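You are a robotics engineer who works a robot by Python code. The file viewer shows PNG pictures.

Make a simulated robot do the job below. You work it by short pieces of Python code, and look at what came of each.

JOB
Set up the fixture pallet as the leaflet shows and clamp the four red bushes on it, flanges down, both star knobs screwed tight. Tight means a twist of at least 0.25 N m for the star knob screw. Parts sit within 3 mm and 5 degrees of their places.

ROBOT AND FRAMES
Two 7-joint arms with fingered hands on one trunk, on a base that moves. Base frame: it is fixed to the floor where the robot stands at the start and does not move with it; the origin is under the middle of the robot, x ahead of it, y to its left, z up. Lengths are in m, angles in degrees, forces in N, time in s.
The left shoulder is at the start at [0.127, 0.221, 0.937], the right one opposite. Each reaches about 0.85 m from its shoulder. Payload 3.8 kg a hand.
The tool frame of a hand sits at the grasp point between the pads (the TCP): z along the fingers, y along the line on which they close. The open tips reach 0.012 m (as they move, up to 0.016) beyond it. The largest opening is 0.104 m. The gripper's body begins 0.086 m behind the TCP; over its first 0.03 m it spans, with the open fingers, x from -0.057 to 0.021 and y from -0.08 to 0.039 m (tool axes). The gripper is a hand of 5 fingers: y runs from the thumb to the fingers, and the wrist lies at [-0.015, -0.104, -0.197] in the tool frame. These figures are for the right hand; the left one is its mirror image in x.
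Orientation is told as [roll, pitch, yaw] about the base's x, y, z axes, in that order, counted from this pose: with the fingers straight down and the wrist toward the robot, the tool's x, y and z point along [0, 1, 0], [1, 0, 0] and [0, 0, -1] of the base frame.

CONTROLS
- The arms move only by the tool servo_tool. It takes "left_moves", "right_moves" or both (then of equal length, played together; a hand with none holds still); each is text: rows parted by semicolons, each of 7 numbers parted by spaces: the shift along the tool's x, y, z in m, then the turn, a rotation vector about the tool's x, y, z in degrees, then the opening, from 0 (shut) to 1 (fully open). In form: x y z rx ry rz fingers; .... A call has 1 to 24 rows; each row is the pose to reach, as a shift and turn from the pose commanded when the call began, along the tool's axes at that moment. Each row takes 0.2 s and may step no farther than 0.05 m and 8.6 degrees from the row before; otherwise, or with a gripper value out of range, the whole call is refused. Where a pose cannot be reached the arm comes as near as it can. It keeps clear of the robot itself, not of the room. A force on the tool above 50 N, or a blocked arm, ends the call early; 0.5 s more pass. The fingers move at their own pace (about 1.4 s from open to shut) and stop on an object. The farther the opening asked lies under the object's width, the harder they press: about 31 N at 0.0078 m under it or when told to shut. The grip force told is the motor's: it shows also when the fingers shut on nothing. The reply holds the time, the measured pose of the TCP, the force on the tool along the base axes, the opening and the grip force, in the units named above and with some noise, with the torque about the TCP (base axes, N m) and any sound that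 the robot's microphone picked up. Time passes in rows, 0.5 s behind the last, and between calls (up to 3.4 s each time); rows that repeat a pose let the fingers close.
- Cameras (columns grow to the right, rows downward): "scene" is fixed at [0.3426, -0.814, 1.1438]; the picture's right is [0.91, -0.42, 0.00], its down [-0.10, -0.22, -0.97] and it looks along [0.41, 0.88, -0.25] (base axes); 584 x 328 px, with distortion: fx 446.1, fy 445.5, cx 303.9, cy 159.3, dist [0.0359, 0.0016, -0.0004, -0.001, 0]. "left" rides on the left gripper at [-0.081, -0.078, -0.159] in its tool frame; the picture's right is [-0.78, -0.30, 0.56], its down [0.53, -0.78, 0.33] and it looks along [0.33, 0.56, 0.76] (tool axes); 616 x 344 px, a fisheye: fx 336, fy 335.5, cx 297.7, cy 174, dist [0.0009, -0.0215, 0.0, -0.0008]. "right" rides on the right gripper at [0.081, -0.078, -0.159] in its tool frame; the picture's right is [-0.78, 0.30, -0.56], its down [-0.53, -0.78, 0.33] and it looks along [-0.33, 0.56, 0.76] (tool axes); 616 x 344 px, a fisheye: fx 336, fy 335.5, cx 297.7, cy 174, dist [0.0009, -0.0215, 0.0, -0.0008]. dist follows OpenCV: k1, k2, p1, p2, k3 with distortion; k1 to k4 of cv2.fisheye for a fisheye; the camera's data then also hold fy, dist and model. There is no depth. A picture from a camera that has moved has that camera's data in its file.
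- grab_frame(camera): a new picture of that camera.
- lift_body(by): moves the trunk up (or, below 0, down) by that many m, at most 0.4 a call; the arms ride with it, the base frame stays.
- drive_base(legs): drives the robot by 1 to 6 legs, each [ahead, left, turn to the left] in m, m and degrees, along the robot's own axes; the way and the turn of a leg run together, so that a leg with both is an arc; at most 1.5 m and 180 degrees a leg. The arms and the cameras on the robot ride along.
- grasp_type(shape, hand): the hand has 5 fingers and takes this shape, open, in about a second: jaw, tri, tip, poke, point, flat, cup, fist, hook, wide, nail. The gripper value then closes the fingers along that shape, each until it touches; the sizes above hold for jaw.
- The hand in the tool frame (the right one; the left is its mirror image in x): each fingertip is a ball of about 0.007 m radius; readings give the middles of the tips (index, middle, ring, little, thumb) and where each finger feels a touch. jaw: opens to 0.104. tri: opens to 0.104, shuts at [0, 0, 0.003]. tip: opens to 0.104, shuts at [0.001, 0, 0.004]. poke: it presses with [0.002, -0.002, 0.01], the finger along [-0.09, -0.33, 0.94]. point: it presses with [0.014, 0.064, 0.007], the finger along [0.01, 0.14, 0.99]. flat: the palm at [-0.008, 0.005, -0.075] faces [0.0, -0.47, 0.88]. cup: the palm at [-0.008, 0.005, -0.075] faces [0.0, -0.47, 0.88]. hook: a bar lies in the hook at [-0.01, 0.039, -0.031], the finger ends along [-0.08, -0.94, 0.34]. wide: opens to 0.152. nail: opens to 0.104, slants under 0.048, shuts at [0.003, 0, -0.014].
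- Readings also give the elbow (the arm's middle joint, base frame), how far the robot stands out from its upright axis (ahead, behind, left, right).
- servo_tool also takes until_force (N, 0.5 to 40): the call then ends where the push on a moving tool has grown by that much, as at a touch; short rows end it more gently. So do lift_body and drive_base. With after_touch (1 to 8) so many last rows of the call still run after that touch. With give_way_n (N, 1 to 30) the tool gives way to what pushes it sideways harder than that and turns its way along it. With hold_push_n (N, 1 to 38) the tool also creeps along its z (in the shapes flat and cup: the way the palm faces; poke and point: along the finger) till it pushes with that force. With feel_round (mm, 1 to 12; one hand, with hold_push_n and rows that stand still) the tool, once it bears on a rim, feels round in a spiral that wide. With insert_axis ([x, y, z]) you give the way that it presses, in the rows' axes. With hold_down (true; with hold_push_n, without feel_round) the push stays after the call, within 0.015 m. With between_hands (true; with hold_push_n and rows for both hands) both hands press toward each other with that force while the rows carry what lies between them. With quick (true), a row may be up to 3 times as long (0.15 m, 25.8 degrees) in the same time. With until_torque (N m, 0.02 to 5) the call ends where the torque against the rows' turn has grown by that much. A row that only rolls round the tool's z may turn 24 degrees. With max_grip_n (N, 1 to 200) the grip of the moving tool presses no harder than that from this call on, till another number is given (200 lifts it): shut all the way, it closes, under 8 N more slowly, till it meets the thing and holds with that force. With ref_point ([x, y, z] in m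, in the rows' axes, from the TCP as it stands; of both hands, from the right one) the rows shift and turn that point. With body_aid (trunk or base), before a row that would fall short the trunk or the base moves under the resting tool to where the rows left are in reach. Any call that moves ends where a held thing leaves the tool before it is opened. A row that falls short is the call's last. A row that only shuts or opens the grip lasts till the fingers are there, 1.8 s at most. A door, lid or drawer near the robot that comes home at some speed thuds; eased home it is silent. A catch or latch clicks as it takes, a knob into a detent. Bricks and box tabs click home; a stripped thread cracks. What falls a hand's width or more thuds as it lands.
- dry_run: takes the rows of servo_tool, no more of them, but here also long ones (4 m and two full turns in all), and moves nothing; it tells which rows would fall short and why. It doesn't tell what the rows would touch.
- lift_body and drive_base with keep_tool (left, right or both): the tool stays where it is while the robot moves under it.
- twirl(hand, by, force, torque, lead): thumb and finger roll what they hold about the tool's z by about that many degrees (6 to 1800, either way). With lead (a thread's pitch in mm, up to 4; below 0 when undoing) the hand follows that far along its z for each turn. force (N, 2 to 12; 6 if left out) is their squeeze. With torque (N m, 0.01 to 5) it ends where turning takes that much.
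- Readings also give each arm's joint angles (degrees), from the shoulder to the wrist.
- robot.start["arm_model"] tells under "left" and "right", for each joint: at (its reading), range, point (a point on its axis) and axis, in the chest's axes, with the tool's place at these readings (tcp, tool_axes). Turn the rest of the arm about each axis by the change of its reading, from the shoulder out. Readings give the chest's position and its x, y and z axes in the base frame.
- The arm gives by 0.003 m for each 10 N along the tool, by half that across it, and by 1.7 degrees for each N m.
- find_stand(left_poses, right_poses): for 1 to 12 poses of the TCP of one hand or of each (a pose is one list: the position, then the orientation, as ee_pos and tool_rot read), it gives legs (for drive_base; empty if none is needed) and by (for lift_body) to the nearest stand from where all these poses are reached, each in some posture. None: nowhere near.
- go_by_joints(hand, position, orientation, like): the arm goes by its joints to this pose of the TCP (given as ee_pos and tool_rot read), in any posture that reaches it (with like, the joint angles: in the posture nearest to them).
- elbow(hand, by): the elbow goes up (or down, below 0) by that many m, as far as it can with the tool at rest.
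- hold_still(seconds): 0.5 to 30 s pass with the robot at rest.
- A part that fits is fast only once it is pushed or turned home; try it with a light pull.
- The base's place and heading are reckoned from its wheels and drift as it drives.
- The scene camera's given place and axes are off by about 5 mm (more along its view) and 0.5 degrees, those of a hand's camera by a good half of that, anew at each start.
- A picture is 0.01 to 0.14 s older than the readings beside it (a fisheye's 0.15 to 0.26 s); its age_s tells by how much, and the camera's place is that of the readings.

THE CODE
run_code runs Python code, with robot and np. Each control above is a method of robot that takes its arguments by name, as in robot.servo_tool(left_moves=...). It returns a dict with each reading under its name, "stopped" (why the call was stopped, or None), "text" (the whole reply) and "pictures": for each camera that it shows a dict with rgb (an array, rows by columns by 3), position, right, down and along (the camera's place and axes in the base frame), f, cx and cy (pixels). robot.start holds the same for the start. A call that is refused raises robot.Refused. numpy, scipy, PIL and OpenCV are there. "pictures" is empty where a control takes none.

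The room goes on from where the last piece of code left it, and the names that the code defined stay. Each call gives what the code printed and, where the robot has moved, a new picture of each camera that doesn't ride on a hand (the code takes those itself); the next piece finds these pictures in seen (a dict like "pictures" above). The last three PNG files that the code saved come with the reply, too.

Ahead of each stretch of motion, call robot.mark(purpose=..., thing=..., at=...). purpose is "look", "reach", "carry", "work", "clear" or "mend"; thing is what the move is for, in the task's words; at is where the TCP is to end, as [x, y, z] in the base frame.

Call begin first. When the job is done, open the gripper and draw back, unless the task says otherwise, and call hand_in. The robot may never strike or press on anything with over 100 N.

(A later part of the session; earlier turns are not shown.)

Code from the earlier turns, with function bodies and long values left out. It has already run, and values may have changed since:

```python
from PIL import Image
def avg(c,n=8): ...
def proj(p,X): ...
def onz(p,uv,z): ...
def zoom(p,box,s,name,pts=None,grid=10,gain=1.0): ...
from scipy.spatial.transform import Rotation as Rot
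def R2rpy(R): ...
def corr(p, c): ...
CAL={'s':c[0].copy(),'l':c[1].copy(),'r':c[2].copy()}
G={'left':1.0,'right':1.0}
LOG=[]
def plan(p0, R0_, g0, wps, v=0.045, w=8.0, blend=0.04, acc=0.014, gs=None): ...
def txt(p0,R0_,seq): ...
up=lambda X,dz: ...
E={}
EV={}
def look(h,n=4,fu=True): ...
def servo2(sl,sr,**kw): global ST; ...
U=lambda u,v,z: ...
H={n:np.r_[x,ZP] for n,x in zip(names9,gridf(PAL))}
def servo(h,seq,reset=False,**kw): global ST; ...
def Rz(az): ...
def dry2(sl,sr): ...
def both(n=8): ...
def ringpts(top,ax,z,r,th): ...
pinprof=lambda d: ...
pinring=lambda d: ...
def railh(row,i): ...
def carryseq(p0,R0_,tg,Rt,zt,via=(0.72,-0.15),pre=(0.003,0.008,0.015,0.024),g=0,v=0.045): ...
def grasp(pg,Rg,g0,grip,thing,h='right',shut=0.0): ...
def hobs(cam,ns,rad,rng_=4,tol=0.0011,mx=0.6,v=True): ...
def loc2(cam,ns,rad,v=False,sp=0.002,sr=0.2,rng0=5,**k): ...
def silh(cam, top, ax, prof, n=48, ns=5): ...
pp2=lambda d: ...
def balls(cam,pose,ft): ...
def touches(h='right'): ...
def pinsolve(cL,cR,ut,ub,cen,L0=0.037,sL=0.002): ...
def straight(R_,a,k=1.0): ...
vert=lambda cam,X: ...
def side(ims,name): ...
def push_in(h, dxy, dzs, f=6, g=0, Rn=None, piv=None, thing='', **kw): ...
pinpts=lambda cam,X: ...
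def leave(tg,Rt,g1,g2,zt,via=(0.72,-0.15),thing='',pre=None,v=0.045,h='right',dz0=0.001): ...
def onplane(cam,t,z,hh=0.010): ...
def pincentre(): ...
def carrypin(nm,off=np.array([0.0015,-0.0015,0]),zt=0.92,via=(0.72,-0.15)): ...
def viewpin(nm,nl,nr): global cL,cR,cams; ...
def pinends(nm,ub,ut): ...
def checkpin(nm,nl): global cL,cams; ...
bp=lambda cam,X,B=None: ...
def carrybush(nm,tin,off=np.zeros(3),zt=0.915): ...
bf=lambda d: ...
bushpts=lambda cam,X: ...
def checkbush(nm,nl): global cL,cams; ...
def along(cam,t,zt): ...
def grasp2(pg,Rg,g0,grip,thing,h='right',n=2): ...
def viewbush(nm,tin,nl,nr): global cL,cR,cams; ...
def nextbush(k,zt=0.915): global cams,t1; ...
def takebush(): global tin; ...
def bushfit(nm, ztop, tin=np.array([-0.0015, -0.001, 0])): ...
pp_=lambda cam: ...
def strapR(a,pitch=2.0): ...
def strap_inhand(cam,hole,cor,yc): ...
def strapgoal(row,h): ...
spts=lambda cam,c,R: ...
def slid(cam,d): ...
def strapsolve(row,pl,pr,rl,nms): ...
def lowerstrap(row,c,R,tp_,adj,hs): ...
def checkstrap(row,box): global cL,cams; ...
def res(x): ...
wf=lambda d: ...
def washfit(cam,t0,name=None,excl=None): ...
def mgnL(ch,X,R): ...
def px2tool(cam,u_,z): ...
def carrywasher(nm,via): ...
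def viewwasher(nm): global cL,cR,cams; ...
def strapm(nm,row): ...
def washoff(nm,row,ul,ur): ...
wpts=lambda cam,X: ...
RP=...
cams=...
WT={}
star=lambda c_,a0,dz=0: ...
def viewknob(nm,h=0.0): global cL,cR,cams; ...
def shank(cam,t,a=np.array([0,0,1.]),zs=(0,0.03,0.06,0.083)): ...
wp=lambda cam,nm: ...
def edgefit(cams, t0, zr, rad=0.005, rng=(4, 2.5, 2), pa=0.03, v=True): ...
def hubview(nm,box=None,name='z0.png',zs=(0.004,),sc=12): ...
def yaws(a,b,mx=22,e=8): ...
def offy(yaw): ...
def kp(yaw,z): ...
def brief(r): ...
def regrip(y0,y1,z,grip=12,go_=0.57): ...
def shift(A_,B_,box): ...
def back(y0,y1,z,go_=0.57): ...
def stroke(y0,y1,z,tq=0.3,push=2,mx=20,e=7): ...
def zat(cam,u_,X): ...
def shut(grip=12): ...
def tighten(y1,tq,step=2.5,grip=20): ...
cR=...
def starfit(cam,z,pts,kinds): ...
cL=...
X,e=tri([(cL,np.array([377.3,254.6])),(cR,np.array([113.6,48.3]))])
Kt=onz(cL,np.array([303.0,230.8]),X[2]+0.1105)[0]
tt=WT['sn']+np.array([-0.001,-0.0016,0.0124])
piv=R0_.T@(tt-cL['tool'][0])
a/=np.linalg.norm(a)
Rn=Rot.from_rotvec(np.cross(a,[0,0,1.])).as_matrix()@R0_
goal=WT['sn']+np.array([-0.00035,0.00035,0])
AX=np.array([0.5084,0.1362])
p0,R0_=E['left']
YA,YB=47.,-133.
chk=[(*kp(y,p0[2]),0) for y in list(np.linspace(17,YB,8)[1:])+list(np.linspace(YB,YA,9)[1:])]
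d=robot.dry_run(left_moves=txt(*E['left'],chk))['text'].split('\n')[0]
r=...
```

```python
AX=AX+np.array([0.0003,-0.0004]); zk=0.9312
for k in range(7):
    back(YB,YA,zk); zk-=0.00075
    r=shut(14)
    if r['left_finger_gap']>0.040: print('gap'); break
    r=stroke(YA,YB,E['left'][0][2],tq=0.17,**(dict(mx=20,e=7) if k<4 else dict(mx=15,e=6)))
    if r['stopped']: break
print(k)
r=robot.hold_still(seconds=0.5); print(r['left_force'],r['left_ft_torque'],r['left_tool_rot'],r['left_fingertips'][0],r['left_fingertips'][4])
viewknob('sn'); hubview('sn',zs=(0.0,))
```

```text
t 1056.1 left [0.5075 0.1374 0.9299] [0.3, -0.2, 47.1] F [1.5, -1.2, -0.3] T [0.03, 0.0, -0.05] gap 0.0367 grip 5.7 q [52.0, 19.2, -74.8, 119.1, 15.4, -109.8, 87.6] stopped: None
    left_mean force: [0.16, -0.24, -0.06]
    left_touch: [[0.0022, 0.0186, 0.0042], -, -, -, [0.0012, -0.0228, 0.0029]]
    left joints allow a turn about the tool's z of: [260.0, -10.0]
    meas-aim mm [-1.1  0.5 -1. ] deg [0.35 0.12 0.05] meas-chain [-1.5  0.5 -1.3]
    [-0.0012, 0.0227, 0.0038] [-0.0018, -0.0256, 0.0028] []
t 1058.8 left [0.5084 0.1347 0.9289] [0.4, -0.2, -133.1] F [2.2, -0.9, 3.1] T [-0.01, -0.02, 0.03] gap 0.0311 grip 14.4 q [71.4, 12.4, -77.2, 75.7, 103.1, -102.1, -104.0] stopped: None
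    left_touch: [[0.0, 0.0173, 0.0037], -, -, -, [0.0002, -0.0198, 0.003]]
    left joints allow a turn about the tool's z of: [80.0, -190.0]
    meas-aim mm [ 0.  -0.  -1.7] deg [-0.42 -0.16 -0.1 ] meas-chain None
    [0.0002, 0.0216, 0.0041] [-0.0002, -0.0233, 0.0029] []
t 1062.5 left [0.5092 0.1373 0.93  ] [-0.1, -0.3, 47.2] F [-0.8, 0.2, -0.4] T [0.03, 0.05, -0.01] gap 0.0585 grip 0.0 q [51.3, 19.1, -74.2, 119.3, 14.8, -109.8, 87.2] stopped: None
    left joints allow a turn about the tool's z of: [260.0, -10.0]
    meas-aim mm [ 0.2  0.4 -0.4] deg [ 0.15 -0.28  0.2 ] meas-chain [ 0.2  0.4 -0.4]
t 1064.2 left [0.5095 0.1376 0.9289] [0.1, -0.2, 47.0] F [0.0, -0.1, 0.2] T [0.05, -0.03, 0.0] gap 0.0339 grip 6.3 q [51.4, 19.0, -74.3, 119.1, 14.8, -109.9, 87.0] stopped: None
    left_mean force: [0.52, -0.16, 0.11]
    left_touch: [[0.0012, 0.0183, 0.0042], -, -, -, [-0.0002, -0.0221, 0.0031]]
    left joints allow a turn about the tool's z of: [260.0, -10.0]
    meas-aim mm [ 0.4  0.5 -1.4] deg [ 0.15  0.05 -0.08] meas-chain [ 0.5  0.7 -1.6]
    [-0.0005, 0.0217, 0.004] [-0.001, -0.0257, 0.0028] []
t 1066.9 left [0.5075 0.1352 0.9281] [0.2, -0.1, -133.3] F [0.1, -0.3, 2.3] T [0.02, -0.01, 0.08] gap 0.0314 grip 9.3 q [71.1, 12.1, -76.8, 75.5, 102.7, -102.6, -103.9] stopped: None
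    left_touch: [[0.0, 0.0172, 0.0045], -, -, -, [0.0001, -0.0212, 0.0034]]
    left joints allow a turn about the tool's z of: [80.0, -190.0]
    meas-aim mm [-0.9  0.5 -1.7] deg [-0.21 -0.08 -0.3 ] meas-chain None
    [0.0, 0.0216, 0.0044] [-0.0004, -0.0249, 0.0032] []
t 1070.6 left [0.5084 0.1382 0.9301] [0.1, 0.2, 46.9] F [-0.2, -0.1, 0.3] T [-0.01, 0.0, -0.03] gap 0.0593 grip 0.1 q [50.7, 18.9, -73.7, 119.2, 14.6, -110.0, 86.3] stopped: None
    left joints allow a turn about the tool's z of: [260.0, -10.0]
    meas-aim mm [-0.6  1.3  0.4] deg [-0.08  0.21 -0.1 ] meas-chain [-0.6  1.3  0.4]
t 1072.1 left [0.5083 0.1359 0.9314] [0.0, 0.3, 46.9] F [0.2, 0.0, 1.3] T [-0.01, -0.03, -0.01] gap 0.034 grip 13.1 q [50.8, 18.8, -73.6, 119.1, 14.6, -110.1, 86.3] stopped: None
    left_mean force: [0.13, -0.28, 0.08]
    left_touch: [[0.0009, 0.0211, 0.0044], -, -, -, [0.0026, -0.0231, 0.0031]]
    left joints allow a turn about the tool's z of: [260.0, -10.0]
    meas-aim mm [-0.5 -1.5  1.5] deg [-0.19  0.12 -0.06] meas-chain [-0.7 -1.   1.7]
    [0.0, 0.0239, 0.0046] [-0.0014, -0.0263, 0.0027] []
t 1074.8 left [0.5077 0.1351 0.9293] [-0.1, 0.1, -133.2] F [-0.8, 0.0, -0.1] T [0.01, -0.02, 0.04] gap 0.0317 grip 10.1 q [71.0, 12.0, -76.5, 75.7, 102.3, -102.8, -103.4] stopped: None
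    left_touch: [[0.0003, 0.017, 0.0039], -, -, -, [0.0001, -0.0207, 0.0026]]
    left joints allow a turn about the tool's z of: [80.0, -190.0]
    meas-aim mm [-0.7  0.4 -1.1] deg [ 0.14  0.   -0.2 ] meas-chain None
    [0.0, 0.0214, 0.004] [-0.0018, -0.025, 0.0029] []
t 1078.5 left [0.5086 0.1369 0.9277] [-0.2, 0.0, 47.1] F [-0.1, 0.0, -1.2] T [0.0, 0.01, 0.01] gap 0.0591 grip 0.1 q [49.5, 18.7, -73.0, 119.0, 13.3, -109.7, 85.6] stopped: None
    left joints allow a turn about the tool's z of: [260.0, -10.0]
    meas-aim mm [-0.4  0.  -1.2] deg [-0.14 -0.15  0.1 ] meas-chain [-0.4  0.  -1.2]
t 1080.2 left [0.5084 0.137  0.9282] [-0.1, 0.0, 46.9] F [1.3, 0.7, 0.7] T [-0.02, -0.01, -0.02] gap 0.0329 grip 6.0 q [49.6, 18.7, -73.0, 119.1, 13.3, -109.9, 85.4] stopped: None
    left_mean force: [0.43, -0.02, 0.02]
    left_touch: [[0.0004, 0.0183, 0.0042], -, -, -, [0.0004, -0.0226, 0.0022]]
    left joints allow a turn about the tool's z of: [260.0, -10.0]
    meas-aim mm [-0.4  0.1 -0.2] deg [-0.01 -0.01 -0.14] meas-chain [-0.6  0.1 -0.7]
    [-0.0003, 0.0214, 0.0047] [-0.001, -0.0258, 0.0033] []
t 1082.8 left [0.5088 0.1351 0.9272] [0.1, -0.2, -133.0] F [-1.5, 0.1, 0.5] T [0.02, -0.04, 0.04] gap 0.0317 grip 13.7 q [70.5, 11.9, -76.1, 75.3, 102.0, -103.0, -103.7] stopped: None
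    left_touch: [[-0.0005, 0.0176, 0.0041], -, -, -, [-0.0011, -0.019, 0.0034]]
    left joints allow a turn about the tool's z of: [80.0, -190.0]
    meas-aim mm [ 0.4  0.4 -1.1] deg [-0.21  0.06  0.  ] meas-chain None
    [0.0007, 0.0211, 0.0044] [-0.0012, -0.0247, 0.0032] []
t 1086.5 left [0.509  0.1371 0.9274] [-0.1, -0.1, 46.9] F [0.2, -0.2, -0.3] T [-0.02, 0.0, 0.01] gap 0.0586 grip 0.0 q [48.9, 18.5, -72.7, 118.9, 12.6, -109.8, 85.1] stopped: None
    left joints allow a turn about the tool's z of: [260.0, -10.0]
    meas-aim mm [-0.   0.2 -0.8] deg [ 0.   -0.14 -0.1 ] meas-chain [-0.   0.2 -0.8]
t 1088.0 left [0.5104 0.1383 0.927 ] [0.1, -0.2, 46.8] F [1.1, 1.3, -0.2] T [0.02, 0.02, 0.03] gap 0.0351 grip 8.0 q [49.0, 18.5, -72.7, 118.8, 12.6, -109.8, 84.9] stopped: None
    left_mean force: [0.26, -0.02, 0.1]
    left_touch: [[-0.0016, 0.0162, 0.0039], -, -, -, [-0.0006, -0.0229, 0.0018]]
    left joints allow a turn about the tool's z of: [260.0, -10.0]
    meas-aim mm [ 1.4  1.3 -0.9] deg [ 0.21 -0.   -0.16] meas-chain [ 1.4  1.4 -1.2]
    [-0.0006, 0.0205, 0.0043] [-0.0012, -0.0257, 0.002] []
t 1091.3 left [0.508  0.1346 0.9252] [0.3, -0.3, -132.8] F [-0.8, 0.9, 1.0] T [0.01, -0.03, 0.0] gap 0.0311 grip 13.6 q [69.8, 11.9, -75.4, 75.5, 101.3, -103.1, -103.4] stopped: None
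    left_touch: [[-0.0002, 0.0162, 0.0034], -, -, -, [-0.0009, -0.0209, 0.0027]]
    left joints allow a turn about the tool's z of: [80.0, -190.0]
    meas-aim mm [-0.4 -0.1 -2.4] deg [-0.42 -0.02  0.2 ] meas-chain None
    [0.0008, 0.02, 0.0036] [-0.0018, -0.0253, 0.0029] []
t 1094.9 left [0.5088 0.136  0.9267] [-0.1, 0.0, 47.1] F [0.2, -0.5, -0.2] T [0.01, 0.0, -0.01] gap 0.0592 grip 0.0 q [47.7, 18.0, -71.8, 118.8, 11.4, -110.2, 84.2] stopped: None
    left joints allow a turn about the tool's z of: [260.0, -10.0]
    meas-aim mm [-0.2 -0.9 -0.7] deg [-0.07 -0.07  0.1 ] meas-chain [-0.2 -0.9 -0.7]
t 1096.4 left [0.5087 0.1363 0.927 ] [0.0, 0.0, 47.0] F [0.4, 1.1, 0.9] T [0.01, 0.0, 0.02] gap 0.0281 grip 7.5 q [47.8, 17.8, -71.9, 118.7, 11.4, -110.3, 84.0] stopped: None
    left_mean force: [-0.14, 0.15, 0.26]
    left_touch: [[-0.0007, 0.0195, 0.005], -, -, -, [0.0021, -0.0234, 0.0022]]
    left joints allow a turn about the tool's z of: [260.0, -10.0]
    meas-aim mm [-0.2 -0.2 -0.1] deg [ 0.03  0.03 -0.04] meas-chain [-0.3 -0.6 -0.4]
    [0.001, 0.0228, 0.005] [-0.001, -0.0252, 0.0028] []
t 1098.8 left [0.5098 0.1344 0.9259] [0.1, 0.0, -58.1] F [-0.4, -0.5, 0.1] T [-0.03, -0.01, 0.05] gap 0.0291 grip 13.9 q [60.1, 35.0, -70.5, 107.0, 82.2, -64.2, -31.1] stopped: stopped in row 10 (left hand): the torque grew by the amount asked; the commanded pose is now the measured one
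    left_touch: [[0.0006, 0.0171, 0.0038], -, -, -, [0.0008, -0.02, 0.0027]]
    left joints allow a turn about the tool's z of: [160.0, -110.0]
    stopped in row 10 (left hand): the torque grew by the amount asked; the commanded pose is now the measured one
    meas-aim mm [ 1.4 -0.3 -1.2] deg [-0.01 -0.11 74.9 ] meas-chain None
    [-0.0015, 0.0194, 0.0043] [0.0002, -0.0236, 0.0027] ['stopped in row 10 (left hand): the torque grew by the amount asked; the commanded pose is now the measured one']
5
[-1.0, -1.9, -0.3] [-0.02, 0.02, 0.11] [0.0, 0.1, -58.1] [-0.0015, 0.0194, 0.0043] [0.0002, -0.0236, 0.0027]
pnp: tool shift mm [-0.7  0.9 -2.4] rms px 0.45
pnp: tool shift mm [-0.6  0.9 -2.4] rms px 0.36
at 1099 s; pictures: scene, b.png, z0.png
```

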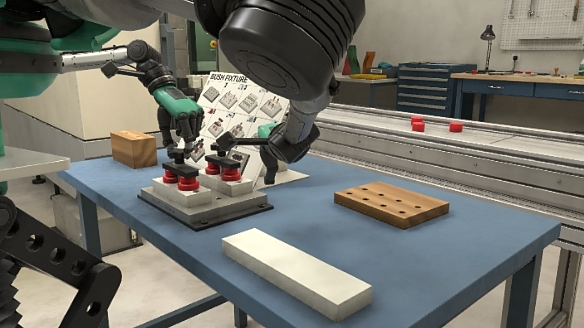

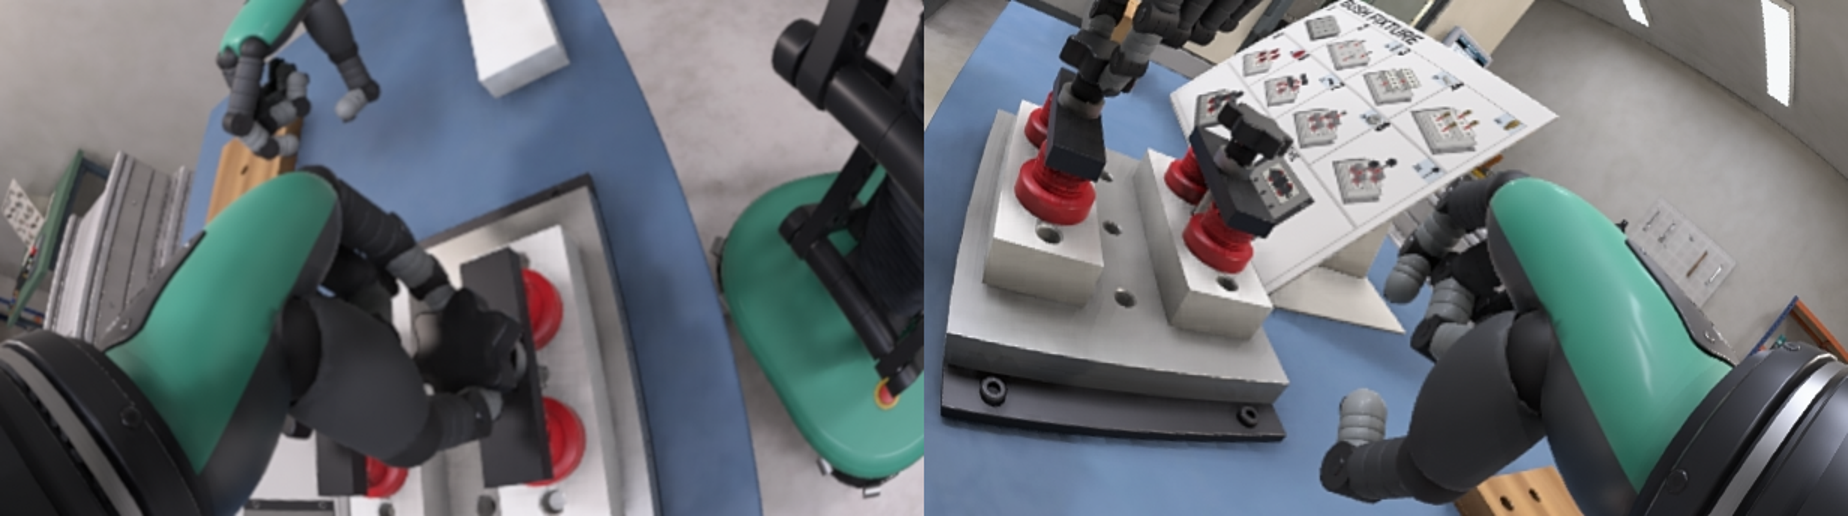

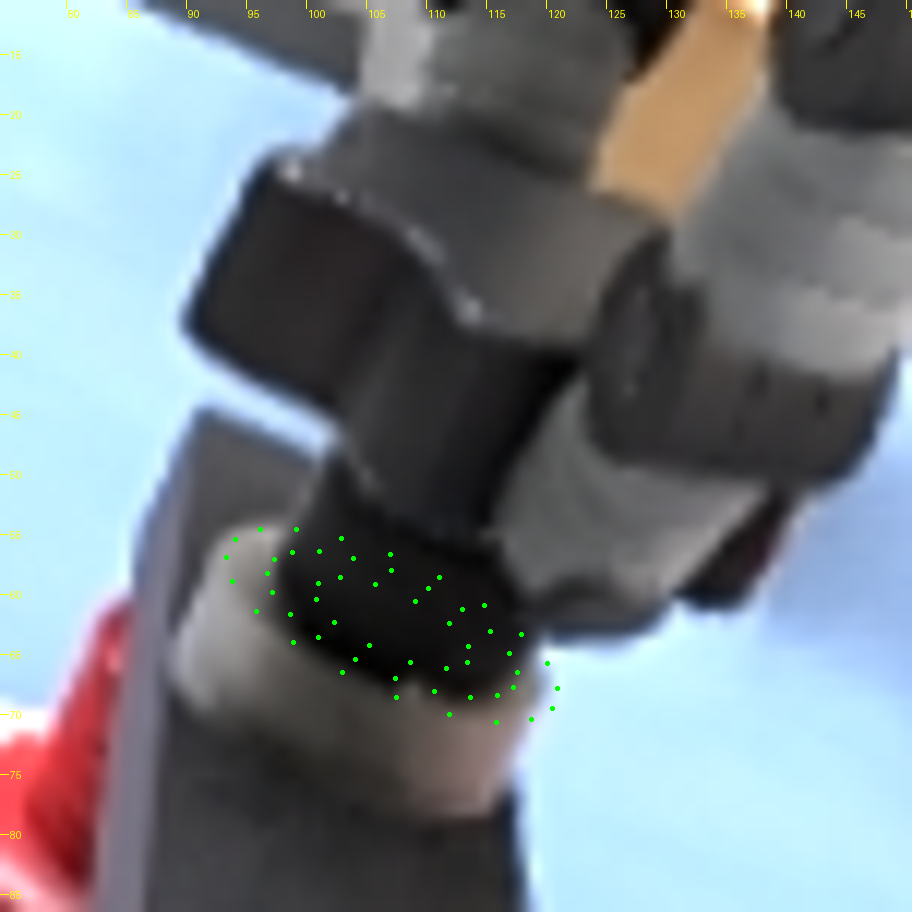

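```python
EV['left']=None; look('left',8); EV['left']=0.1; PIV=np.array([-0.0006,-0.0018,0])
r=tighten(-112,0.29)
r=robot.hold_still(seconds=0.5); print(r['left_force'],r['left_ft_torque'],r['left_tool_rot'],r['left_fingertips'][0],r['left_fingertips'][4],[l for l in r['text'].split('\n') if not l.startswith(('left','right','chest','stands','robot x','trunk','time_s'))])
viewknob('sn'); hubview('sn',zs=(0.0,))
```

```text
t 1101.6 left [0.5115 0.136  0.9265] [0.2, 0.1, -71.2] F [3.2, 1.5, 0.4] T [-0.03, -0.01, 0.48] gap 0.0268 grip 19.8 q [61.2, 31.6, -69.8, 101.2, 89.6, -70.1, -46.9] stopped: stopped in row 9 (left hand): the torque grew by the amount asked; the commanded pose is now the measured one
    left_touch: [[-0.0022, 0.0182, 0.0041], -, -, -, [-0.0032, -0.0191, 0.0025]]
    left joints allow a turn about the tool's z of: [140.0, -190.0]
    stopped in row 9 (left hand): the torque grew by the amount asked; the commanded pose is now the measured one
    meas-aim mm [2.8 1.6 0.2] deg [ 0.11 -0.22 39.43] meas-chain None
    [-0.0015, 0.0194, 0.0043] [-0.0062, -0.0228, 0.0032] ['stopped in row 9 (left hand): the torque grew by the amount asked; the commanded pose is now the measured one']
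[-3.6, -0.5, 0.8] [-0.05, -0.01, 0.17] [0.1, 0.1, -70.9] [-0.0027, 0.0199, 0.0047] [0.0, -0.0231, 0.0033] []
pnp: tool shift mm [ 0.7  1.3 -3.3] rms px 0.38
pnp: tool shift mm [ 0.7  1.6 -3.4] rms px 0.33
at 1102 s; pictures: scene, b.png, z0.png
```

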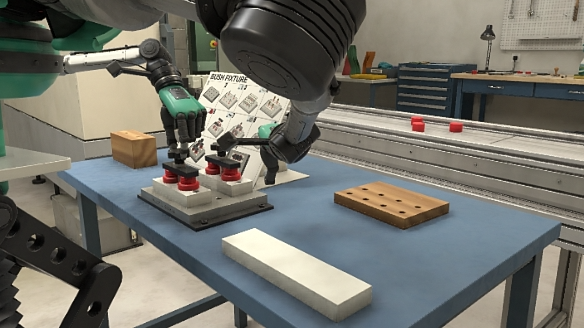

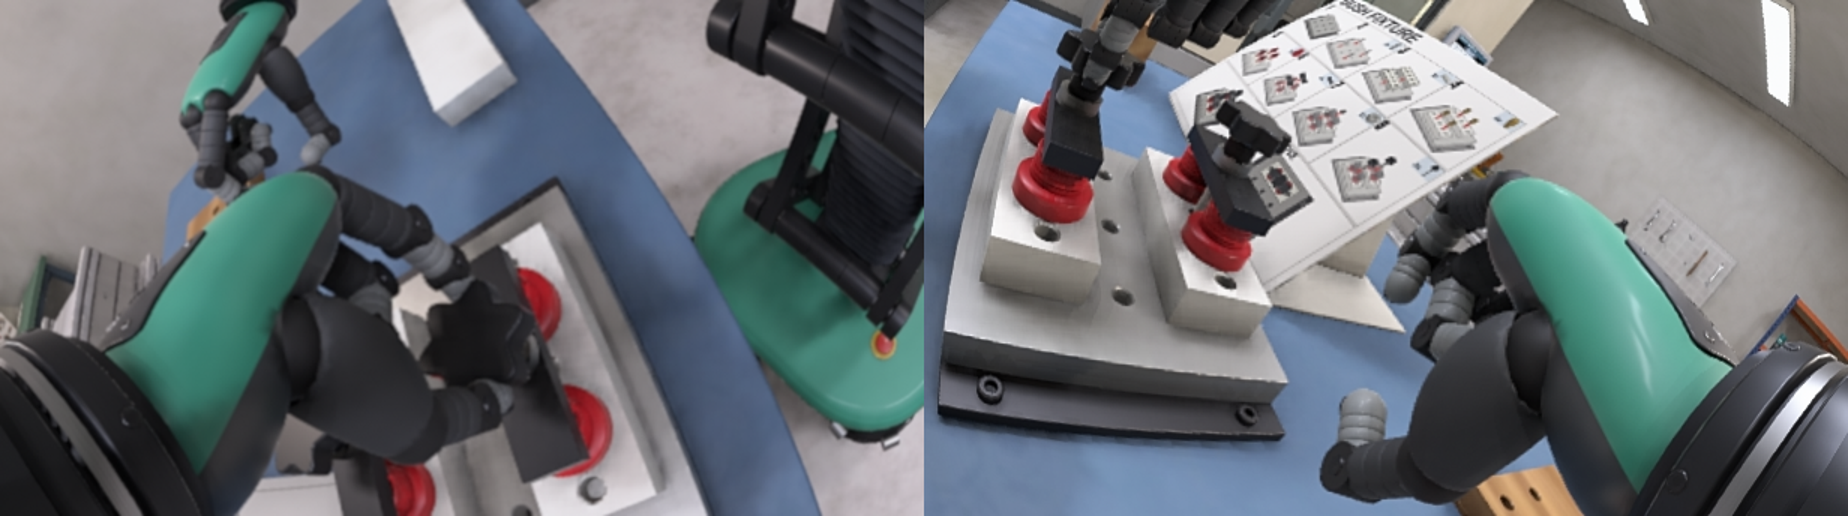

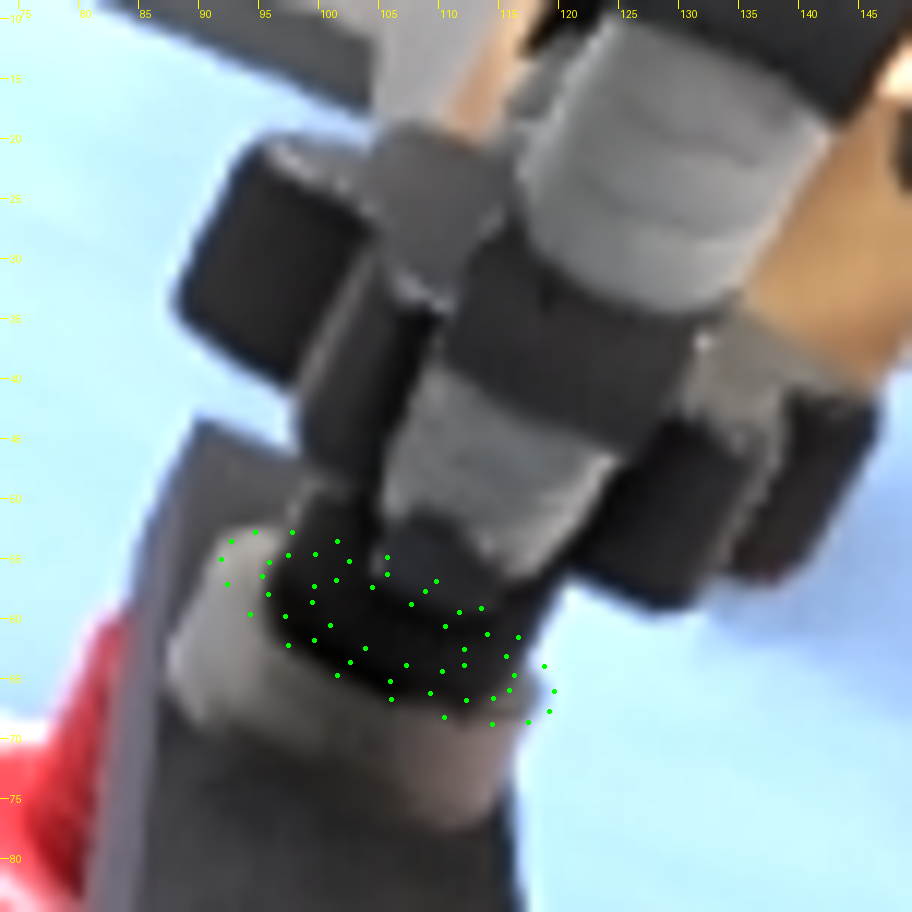

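```python
print(LOG[-1][2]['text']); print('=========='); print(r['text'])
cL,_=loc2(cams[0],['n4','n0','h10','h11','h12'],0.0062,v=True)
Kc=np.r_[H['n2'][:2],WT['sn'][2]+0.0275]
zoom(cL,(255,160,375,290),7,'z0.png',pts=proj(cL,star(Kc,-71)),grid=10,gain=2.5)
print(cL['tool'][0],R2rpy(cL['tool'][1]),cams[0].get('age_s'))
```

```text
time_s: 1101.6
left_ee_pos: [0.5115, 0.136, 0.9265]
left_tool_rot: [0.2, 0.1, -71.2]
left_force: [3.2, 1.5, 0.4]
left_ft_torque: [-0.03, -0.01, 0.48]
left_finger_gap: 0.0268
left_gripper_force: 19.8
left_shape: tip
left_fingertips: [[-0.0015, 0.0194, 0.0043], [0.0087, -0.0017, -0.0597], [0.0246, -0.0037, -0.065], [0.0368, -0.0053, -0.0717], [-0.0062, -0.0228, 0.0032]]
left_touch: [[-0.0022, 0.0182, 0.0041], -, -, -, [-0.0032, -0.0191, 0.0025]]
left_joint angles: [61.2, 31.6, -69.8, 101.2, 89.6, -70.1, -46.9]
left_elbow: [0.1887, 0.3678, 1.1003]
right_ee_pos: [0.6532, 0.0047, 0.9097]
right_tool_rot: [2.1, -35.8, 75.8]
right_force: [-0.9, -0.3, 0.2]
right_ft_torque: [0.02, 0.01, -0.01]
right_finger_gap: 0.0378
right_gripper_force: 0.1
right_shape: nail
right_fingertips: [[0.0015, 0.0257, -0.014], [-0.0094, -0.0022, -0.0475], [-0.0251, -0.0075, -0.0547], [-0.0355, -0.0084, -0.0625], [0.0011, -0.0268, -0.0151]]
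right_joint angles: [-18.4, 78.5, -14.2, 119.0, 17.6, 10.3, 42.2]
right_elbow: [0.5055, -0.4628, 1.1594]
left joints allow a turn about the tool's z of: [140.0, -190.0]
trunk travel left (down, up): [-0.305, 0.152]
robot x, y, heading: [0.1878, -0.0631, 35.5]
stands out: [0.483, 0.378, 0.423, 0.578]
chest position: [0.176, -0.0753, 1.2343]
chest axes: [[0.8103, 0.5828, -0.0619], [-0.5839, 0.8118, 0.0], [0.0502, 0.0361, 0.9981]]
stopped in row 9 (left hand): the torque grew by the amount asked; the commanded pose is now the measured one
==========
time_s: 1102.1
left_ee_pos: [0.5114, 0.1343, 0.9269]
left_tool_rot: [0.1, 0.1, -70.9]
left_force: [-3.6, -0.5, 0.8]
left_mean force: [4.24, 0.71, 1.06]
left_ft_torque: [-0.05, -0.01, 0.17]
left_finger_gap: 0.0256
left_gripper_force: 20.3
left_shape: tip
left_fingertips: [[-0.0027, 0.0199, 0.0047], [0.0087, -0.0017, -0.0597], [0.0246, -0.0037, -0.065], [0.0368, -0.0053, -0.0717], [0.0, -0.0231, 0.0033]]
left_touch: [[-0.0032, 0.0176, 0.0044], -, -, -, [0.0004, -0.0194, 0.002]]
left_joint angles: [61.1, 31.7, -69.9, 101.5, 89.6, -70.0, -46.5]
left_elbow: [0.1909, 0.3676, 1.1012]
right_ee_pos: [0.6531, 0.0048, 0.9098]
right_tool_rot: [2.1, -35.8, 75.8]
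right_force: [-0.3, 0.4, 1.1]
right_mean force: [-0.02, -0.35, 0.33]
right_ft_torque: [0.0, 0.01, 0.0]
right_finger_gap: 0.0378
right_gripper_force: 0.1
right_shape: nail
right_fingertips: [[0.0015, 0.0257, -0.014], [-0.0094, -0.0022, -0.0475], [-0.0251, -0.0075, -0.0547], [-0.0355, -0.0084, -0.0625], [0.0011, -0.0268, -0.0151]]
right_joint angles: [-18.4, 78.5, -14.2, 119.0, 17.6, 10.3, 42.2]
right_elbow: [0.5055, -0.4628, 1.1594]
trunk travel left (down, up): [-0.305, 0.152]
robot x, y, heading: [0.1878, -0.0631, 35.5]
stands out: [0.482, 0.378, 0.423, 0.578]
chest position: [0.1757, -0.0753, 1.2343]
chest axes: [[0.8102, 0.5829, -0.0617], [-0.584, 0.8117, -0.0002], [0.05, 0.0362, 0.9981]]
no holes
[0.5104 0.1354 0.925 ] [ -0.0327  -0.0264 -70.8994] 0.192
at 1102 s; pictures: z0.png
```

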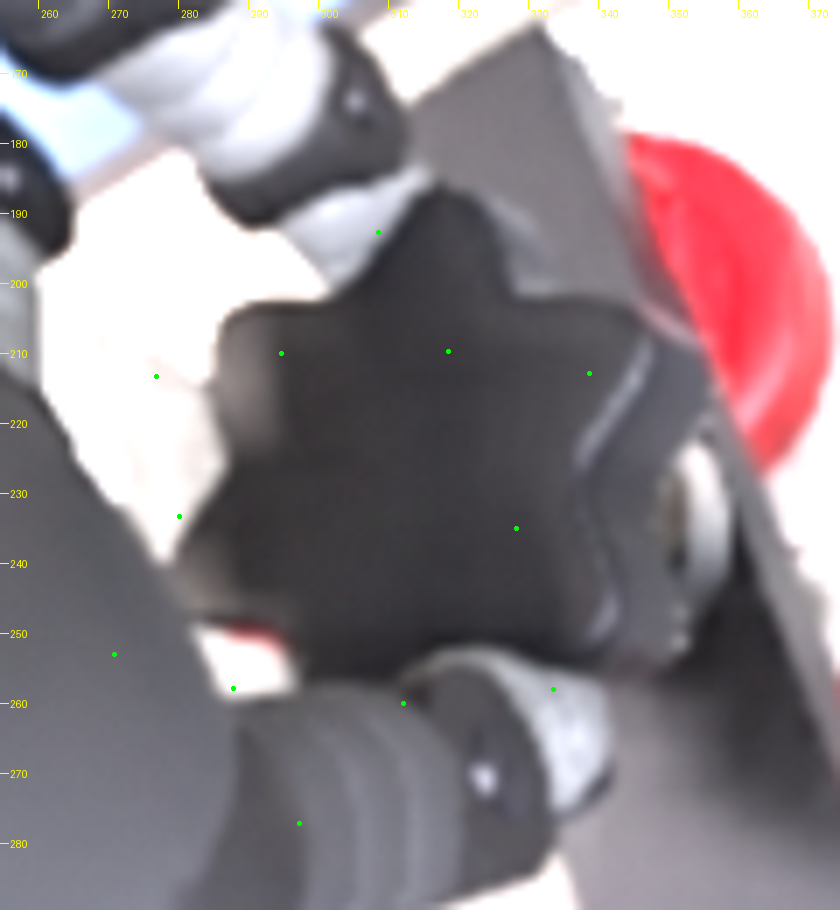

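```python
for i in range(2):
    r=robot.hold_still(seconds=1.0); ST=r; print(r['left_ee_pos'],r['left_tool_rot'],r['left_force'],r['left_mean force'],r['left_ft_torque'],r['left_gripper_force'],r['left_fingertips'][0],r['left_fingertips'][4],r['chest position'],[l for l in r['text'].split('\n') if not l.startswith(('left','right','chest','stands','robot x','trunk','time_s'))])
viewknob('sn'); cL=cams[0]
side([zoom(cL,(255,160,375,290),7,'z0.png',pts=proj(cL,star(Kc,-71)),grid=10,gain=2.5),hubview('sn',zs=(0.0,))],'z0.png')
```

```text
[0.5087, 0.1348, 0.9264] [-0.1, 0.2, -71.9] [-7.1, -1.1, 1.0] [-5.51, -1.27, 1.33] [0.01, 0.06, -0.03] 20.4 [0.0009, 0.0203, 0.0039] [0.001, -0.0235, 0.003] [0.1755, -0.0753, 1.2333] []
[0.5132, 0.1365, 0.9256] [0.3, -0.1, -71.1] [3.9, 0.6, 1.6] [-2.01, -0.42, 0.68] [-0.04, -0.09, 0.36] 20.5 [-0.0062, 0.0202, 0.0045] [-0.0035, -0.0237, 0.0029] [0.1772, -0.0747, 1.2341] []
pnp: tool shift mm [-0.6  1.8 -2.8] rms px 0.33
pnp: tool shift mm [-0.7  2.  -2.8] rms px 0.33
at 1104 s; pictures: scene, b.png, z0.png
```

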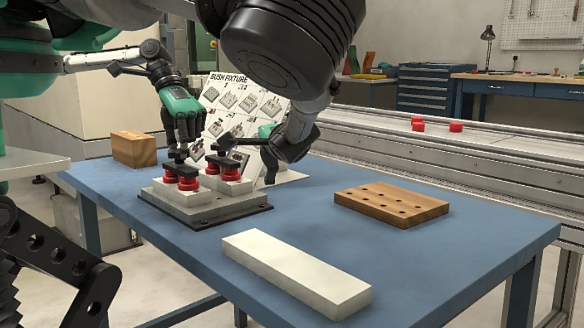

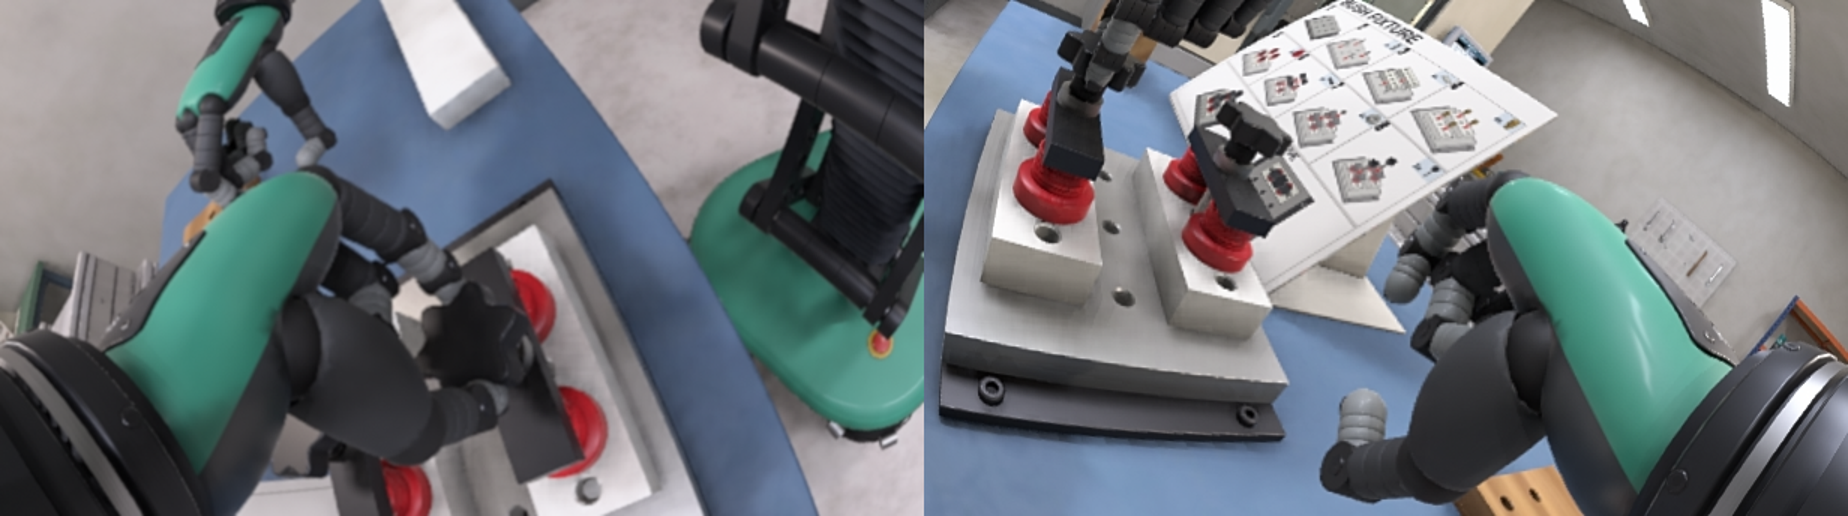

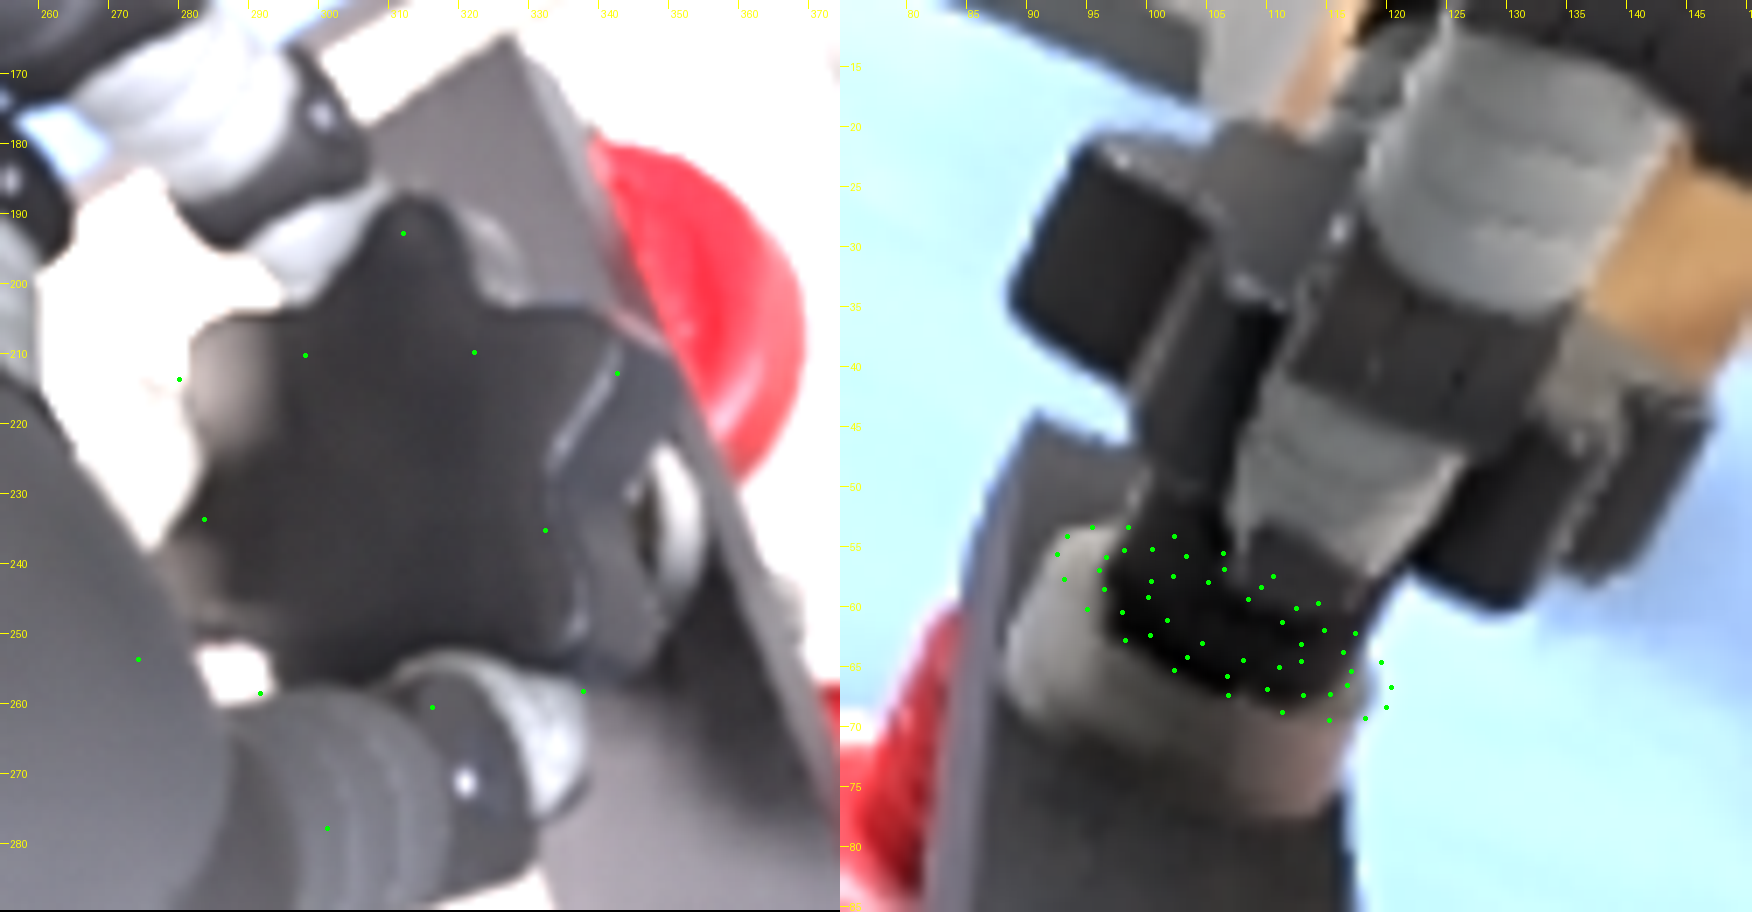

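```python
E['left']=(np.array([0.5115,0.136,0.9265]),RP(0.2,0.1,-71.2)); EV['left']=0.5
robot.mark(purpose="mend",thing="star knob screw",at=[0.5097,0.1346,0.9265])
p_,R_=kp(-71.2,0.9265); print(p_)
r=servo('left',[(p_,R_,0)]*4,max_grip_n=13); brief(r)
for i in range(3):
    r=robot.hold_still(seconds=0.5); ST=r; print(r['left_ee_pos'],r['left_tool_rot'],r['left_force'],r['left_mean force'],r['left_ft_torque'],r['left_gripper_force'],r['left_fingertips'][0],r['left_fingertips'][4])
```

```text
[0.5098 0.1343 0.9265]
t 1105.2 left [0.509  0.135  0.9268] [-0.1, 0.2, -71.7] F [-1.4, 0.3, 0.7] T [0.02, 0.03, -0.09] gap 0.0258 grip 12.5 q [61.2, 31.6, -70.0, 101.6, 89.8, -70.5, -47.1] stopped: None
    left_mean force: [-0.47, 1.71, 0.78]
    left_touch: [[0.0002, 0.0159, 0.0036], -, -, -, [-0.0002, -0.0203, 0.003]]
    left joints allow a turn about the tool's z of: [140.0, -190.0]
    meas-aim mm [-0.8  0.7  0.3] deg [ 0.16  0.16 -0.5 ] meas-chain [-0.8  0.7  0.3]
    [0.0009, 0.0186, 0.0042] [-0.0002, -0.0245, 0.0027] []
[0.5092, 0.1349, 0.9267] [-0.1, 0.2, -71.7] [-1.1, 0.2, -0.2] [-1.49, 0.84, 0.07] [0.01, 0.04, -0.07] 12.9 [0.0009, 0.0186, 0.0042] [-0.0005, -0.025, 0.0028]
[0.5092, 0.1349, 0.9267] [-0.1, 0.2, -71.7] [-1.3, 0.9, 0.3] [-1.35, 0.75, 0.27] [0.0, 0.08, -0.08] 12.9 [0.0009, 0.0186, 0.0042] [-0.0005, -0.025, 0.0028]
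[0.5092, 0.1349, 0.9267] [-0.1, 0.2, -71.7] [-1.5, 0.8, 0.3] [-1.71, 1.08, -0.39] [0.02, 0.02, -0.09] 12.9 [0.0009, 0.0186, 0.0042] [-0.0005, -0.025, 0.0028]
at 1107 s; pictures: scene
```

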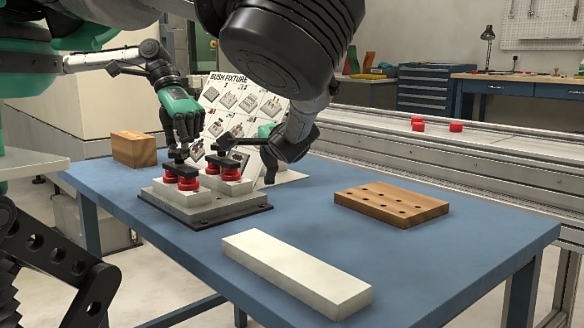

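```python
A0=avg('right',8)['rgb'].copy()
robot.mark(purpose="work",thing="star knob screw",at=[0.5097,0.1346,0.9265])
r=tighten(-100,0.42,step=1.5,grip=16)
for i in range(2):
    r=robot.hold_still(seconds=0.5); ST=r; print(r['left_ee_pos'],r['left_tool_rot'],r['left_force'],r['left_mean force'],r['left_ft_torque'],r['left_gripper_force'],r['left_fingertips'][0],r['left_fingertips'][4],[l for l in r['text'].split('\n') if not l.startswith(('left','right','chest','stands','robot x','trunk','time_s'))])
viewknob('sn'); cL=cams[0]
side([zoom(dict(cR,rgb=A0),(80,10,155,80),10,'z0.png',grid=5,gain=1.8),zoom(cR,(80,10,155,80),10,'z0.png',grid=5,gain=1.8)],'z0.png')
```

```text
t 1110.2 left [0.5121 0.1367 0.9266] [0.2, 0.0, -84.9] F [0.5, 1.9, 1.0] T [0.0, -0.04, 0.41] gap 0.0254 grip 16.0 q [62.5, 27.5, -69.7, 94.9, 95.2, -77.6, -61.4] stopped: stopped in row 13 (left hand): the torque grew by the amount asked; the commanded pose is now the measured one
    left_touch: [[-0.0009, 0.0178, 0.0047], -, -, -, [-0.0038, -0.0198, 0.0023]]
    left joints allow a turn about the tool's z of: [130.0, -140.0]
    stopped in row 13 (left hand): the torque grew by the amount asked; the commanded pose is now the measured one
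    meas-aim mm [ 3.6  2.4 -0.1] deg [-0.12 -0.25 15.07] meas-chain None
    [0.0, 0.02, 0.004] [-0.0062, -0.0233, 0.0038] ['stopped in row 13 (left hand): the torque grew by the amount asked; the commanded pose is now the measured one']
[0.5117, 0.1344, 0.9254] [0.2, -0.2, -84.7] [0.8, 1.8, -0.3] [0.99, 1.93, -0.09] [-0.08, -0.08, 0.58] 16.4 [-0.0008, 0.0193, 0.0036] [-0.0062, -0.0233, 0.0038] []
[0.5116, 0.1345, 0.9254] [0.2, -0.2, -84.5] [3.0, 1.6, 0.1] [1.58, 1.85, 0.2] [-0.05, -0.1, 0.61] 15.8 [-0.0012, 0.0197, 0.0039] [-0.0062, -0.0233, 0.0038] []
pnp: tool shift mm [-1.3  1.3 -2. ] rms px 0.29
pnp: tool shift mm [-1.3  1.7 -2.3] rms px 0.32
at 1111 s; pictures: scene, b.png, z0.png
```

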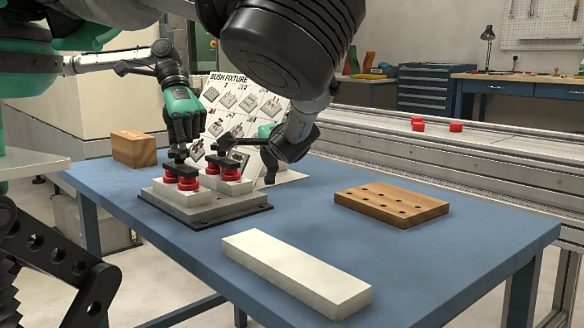

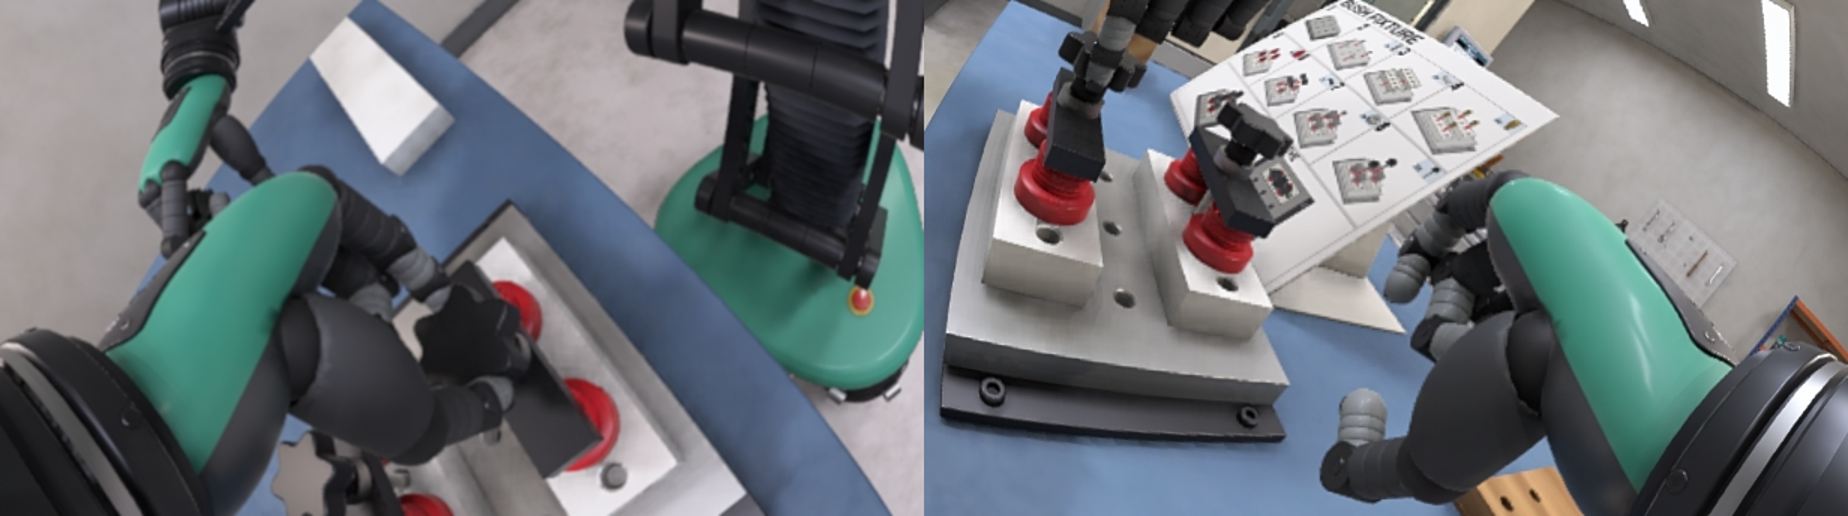

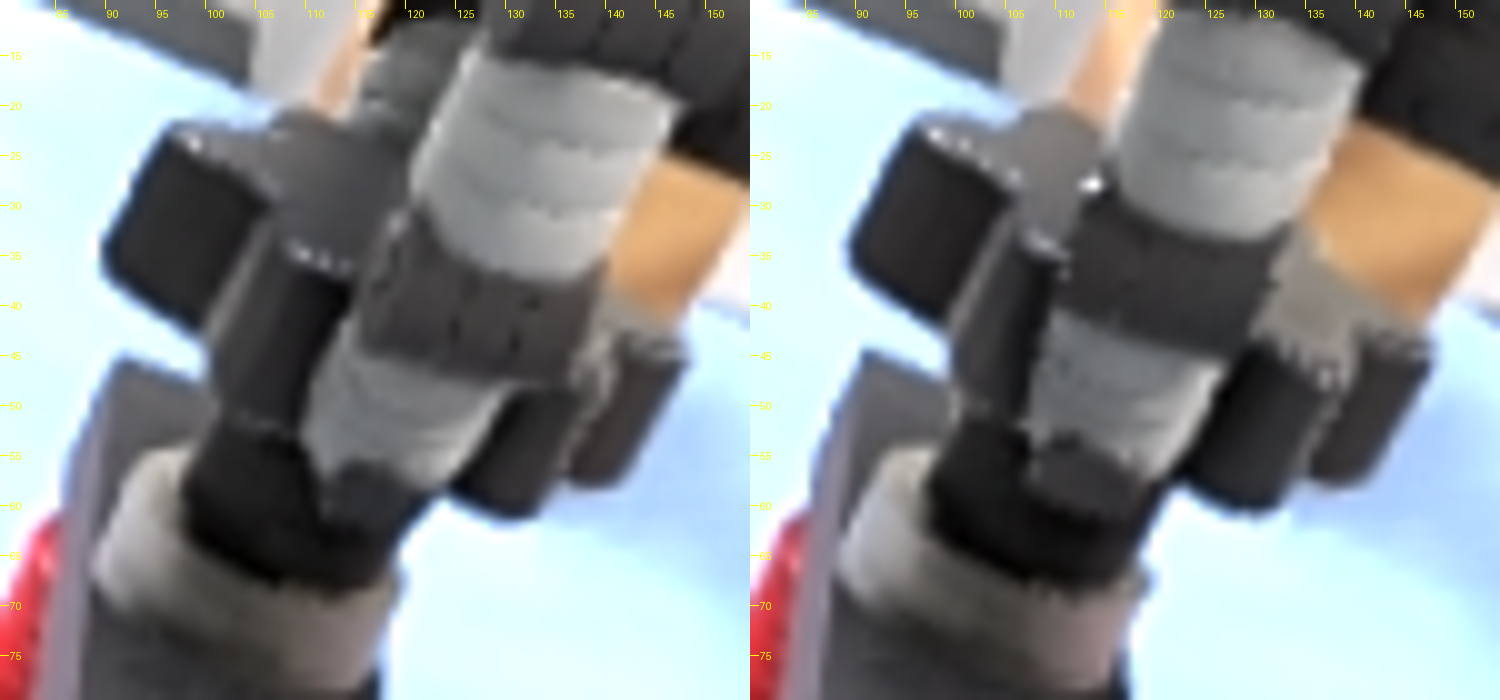

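```python
EV['left']=None; look('left',8); EV['left']=0.1; EV['right']=None; look('right',8); EV['right']=0.1
p0,R0_=E['left']; tgl=U(0.55,0.19,0.99); Rl=RP(-4,-22,-45)
Rb=Rz(6)@R0_
pr=[(p0,Rb,0.42),(p0,Rb,0.6),(up(p0,0.006),Rb,0.6)]
sl=pr+plan(*pr[-1],[(up(p0,0.055),Rb,0.65),(tgl,Rl,1.0)],v=0.04,blend=0.04)
pr_,Rr_=E['right']; tgr=U(0.61,-0.255,0.97)
sr=[(pr_,Rr_,G['right'])]*3+plan(pr_,Rr_,G['right'],[(tgr,RP(2,-30,76),1.0)],v=0.016,acc=0.005)
print(len(sl),len(sr))
if dry2(sl,sr):
    robot.mark(purpose="clear",thing="star knob screw",at=[float(x) for x in tgl]); r=servo2(sl,sr); brief(r)
    robot.hold_still(seconds=0.5); cams=both(10)
    Image.fromarray(np.hstack([c_['rgb'] for c_ in cams]).astype(np.uint8)).resize((1848,516),Image.BICUBIC).save('b.png')
    cS=corr(avg('scene',12),CAL['s']); zoom(cS,(130,130,285,240),8,'z1.png',grid=20,gain=1.3)
```

```text
12 11
every row is in reach
t 1114.9 left [0.4721 0.3462 0.9912] [-4.0, -22.0, -45.9] F [0.0, 0.5, -0.1] T [-0.01, 0.0, 0.0] gap 0.1037 grip 0.1 q [48.8, 56.8, -46.4, 91.6, 121.3, -67.3, -65.7] stopped: None
    left joints allow a turn about the tool's z of: [120.0, -210.0]
    right joints allow a turn about the tool's z of: [10.0, -240.0]
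t 1114.9 right [ 0.6569 -0.0642  0.9714] [2.0, -30.1, 76.1] F [0.2, 0.0, 0.1] T [0.0, -0.01, 0.01] gap 0.1039 grip 0.0 q [-65.7, 68.1, 46.0, 127.5, -48.3, 21.5, 111.8] stopped: None
    left joints allow a turn about the tool's z of: [120.0, -210.0]
    right joints allow a turn about the tool's z of: [10.0, -240.0]
    [0.0004, 0.058, 0.0018] [0.0001, -0.0604, 0.0014] []
at 1115 s; pictures: scene, b.png, z1.png
```

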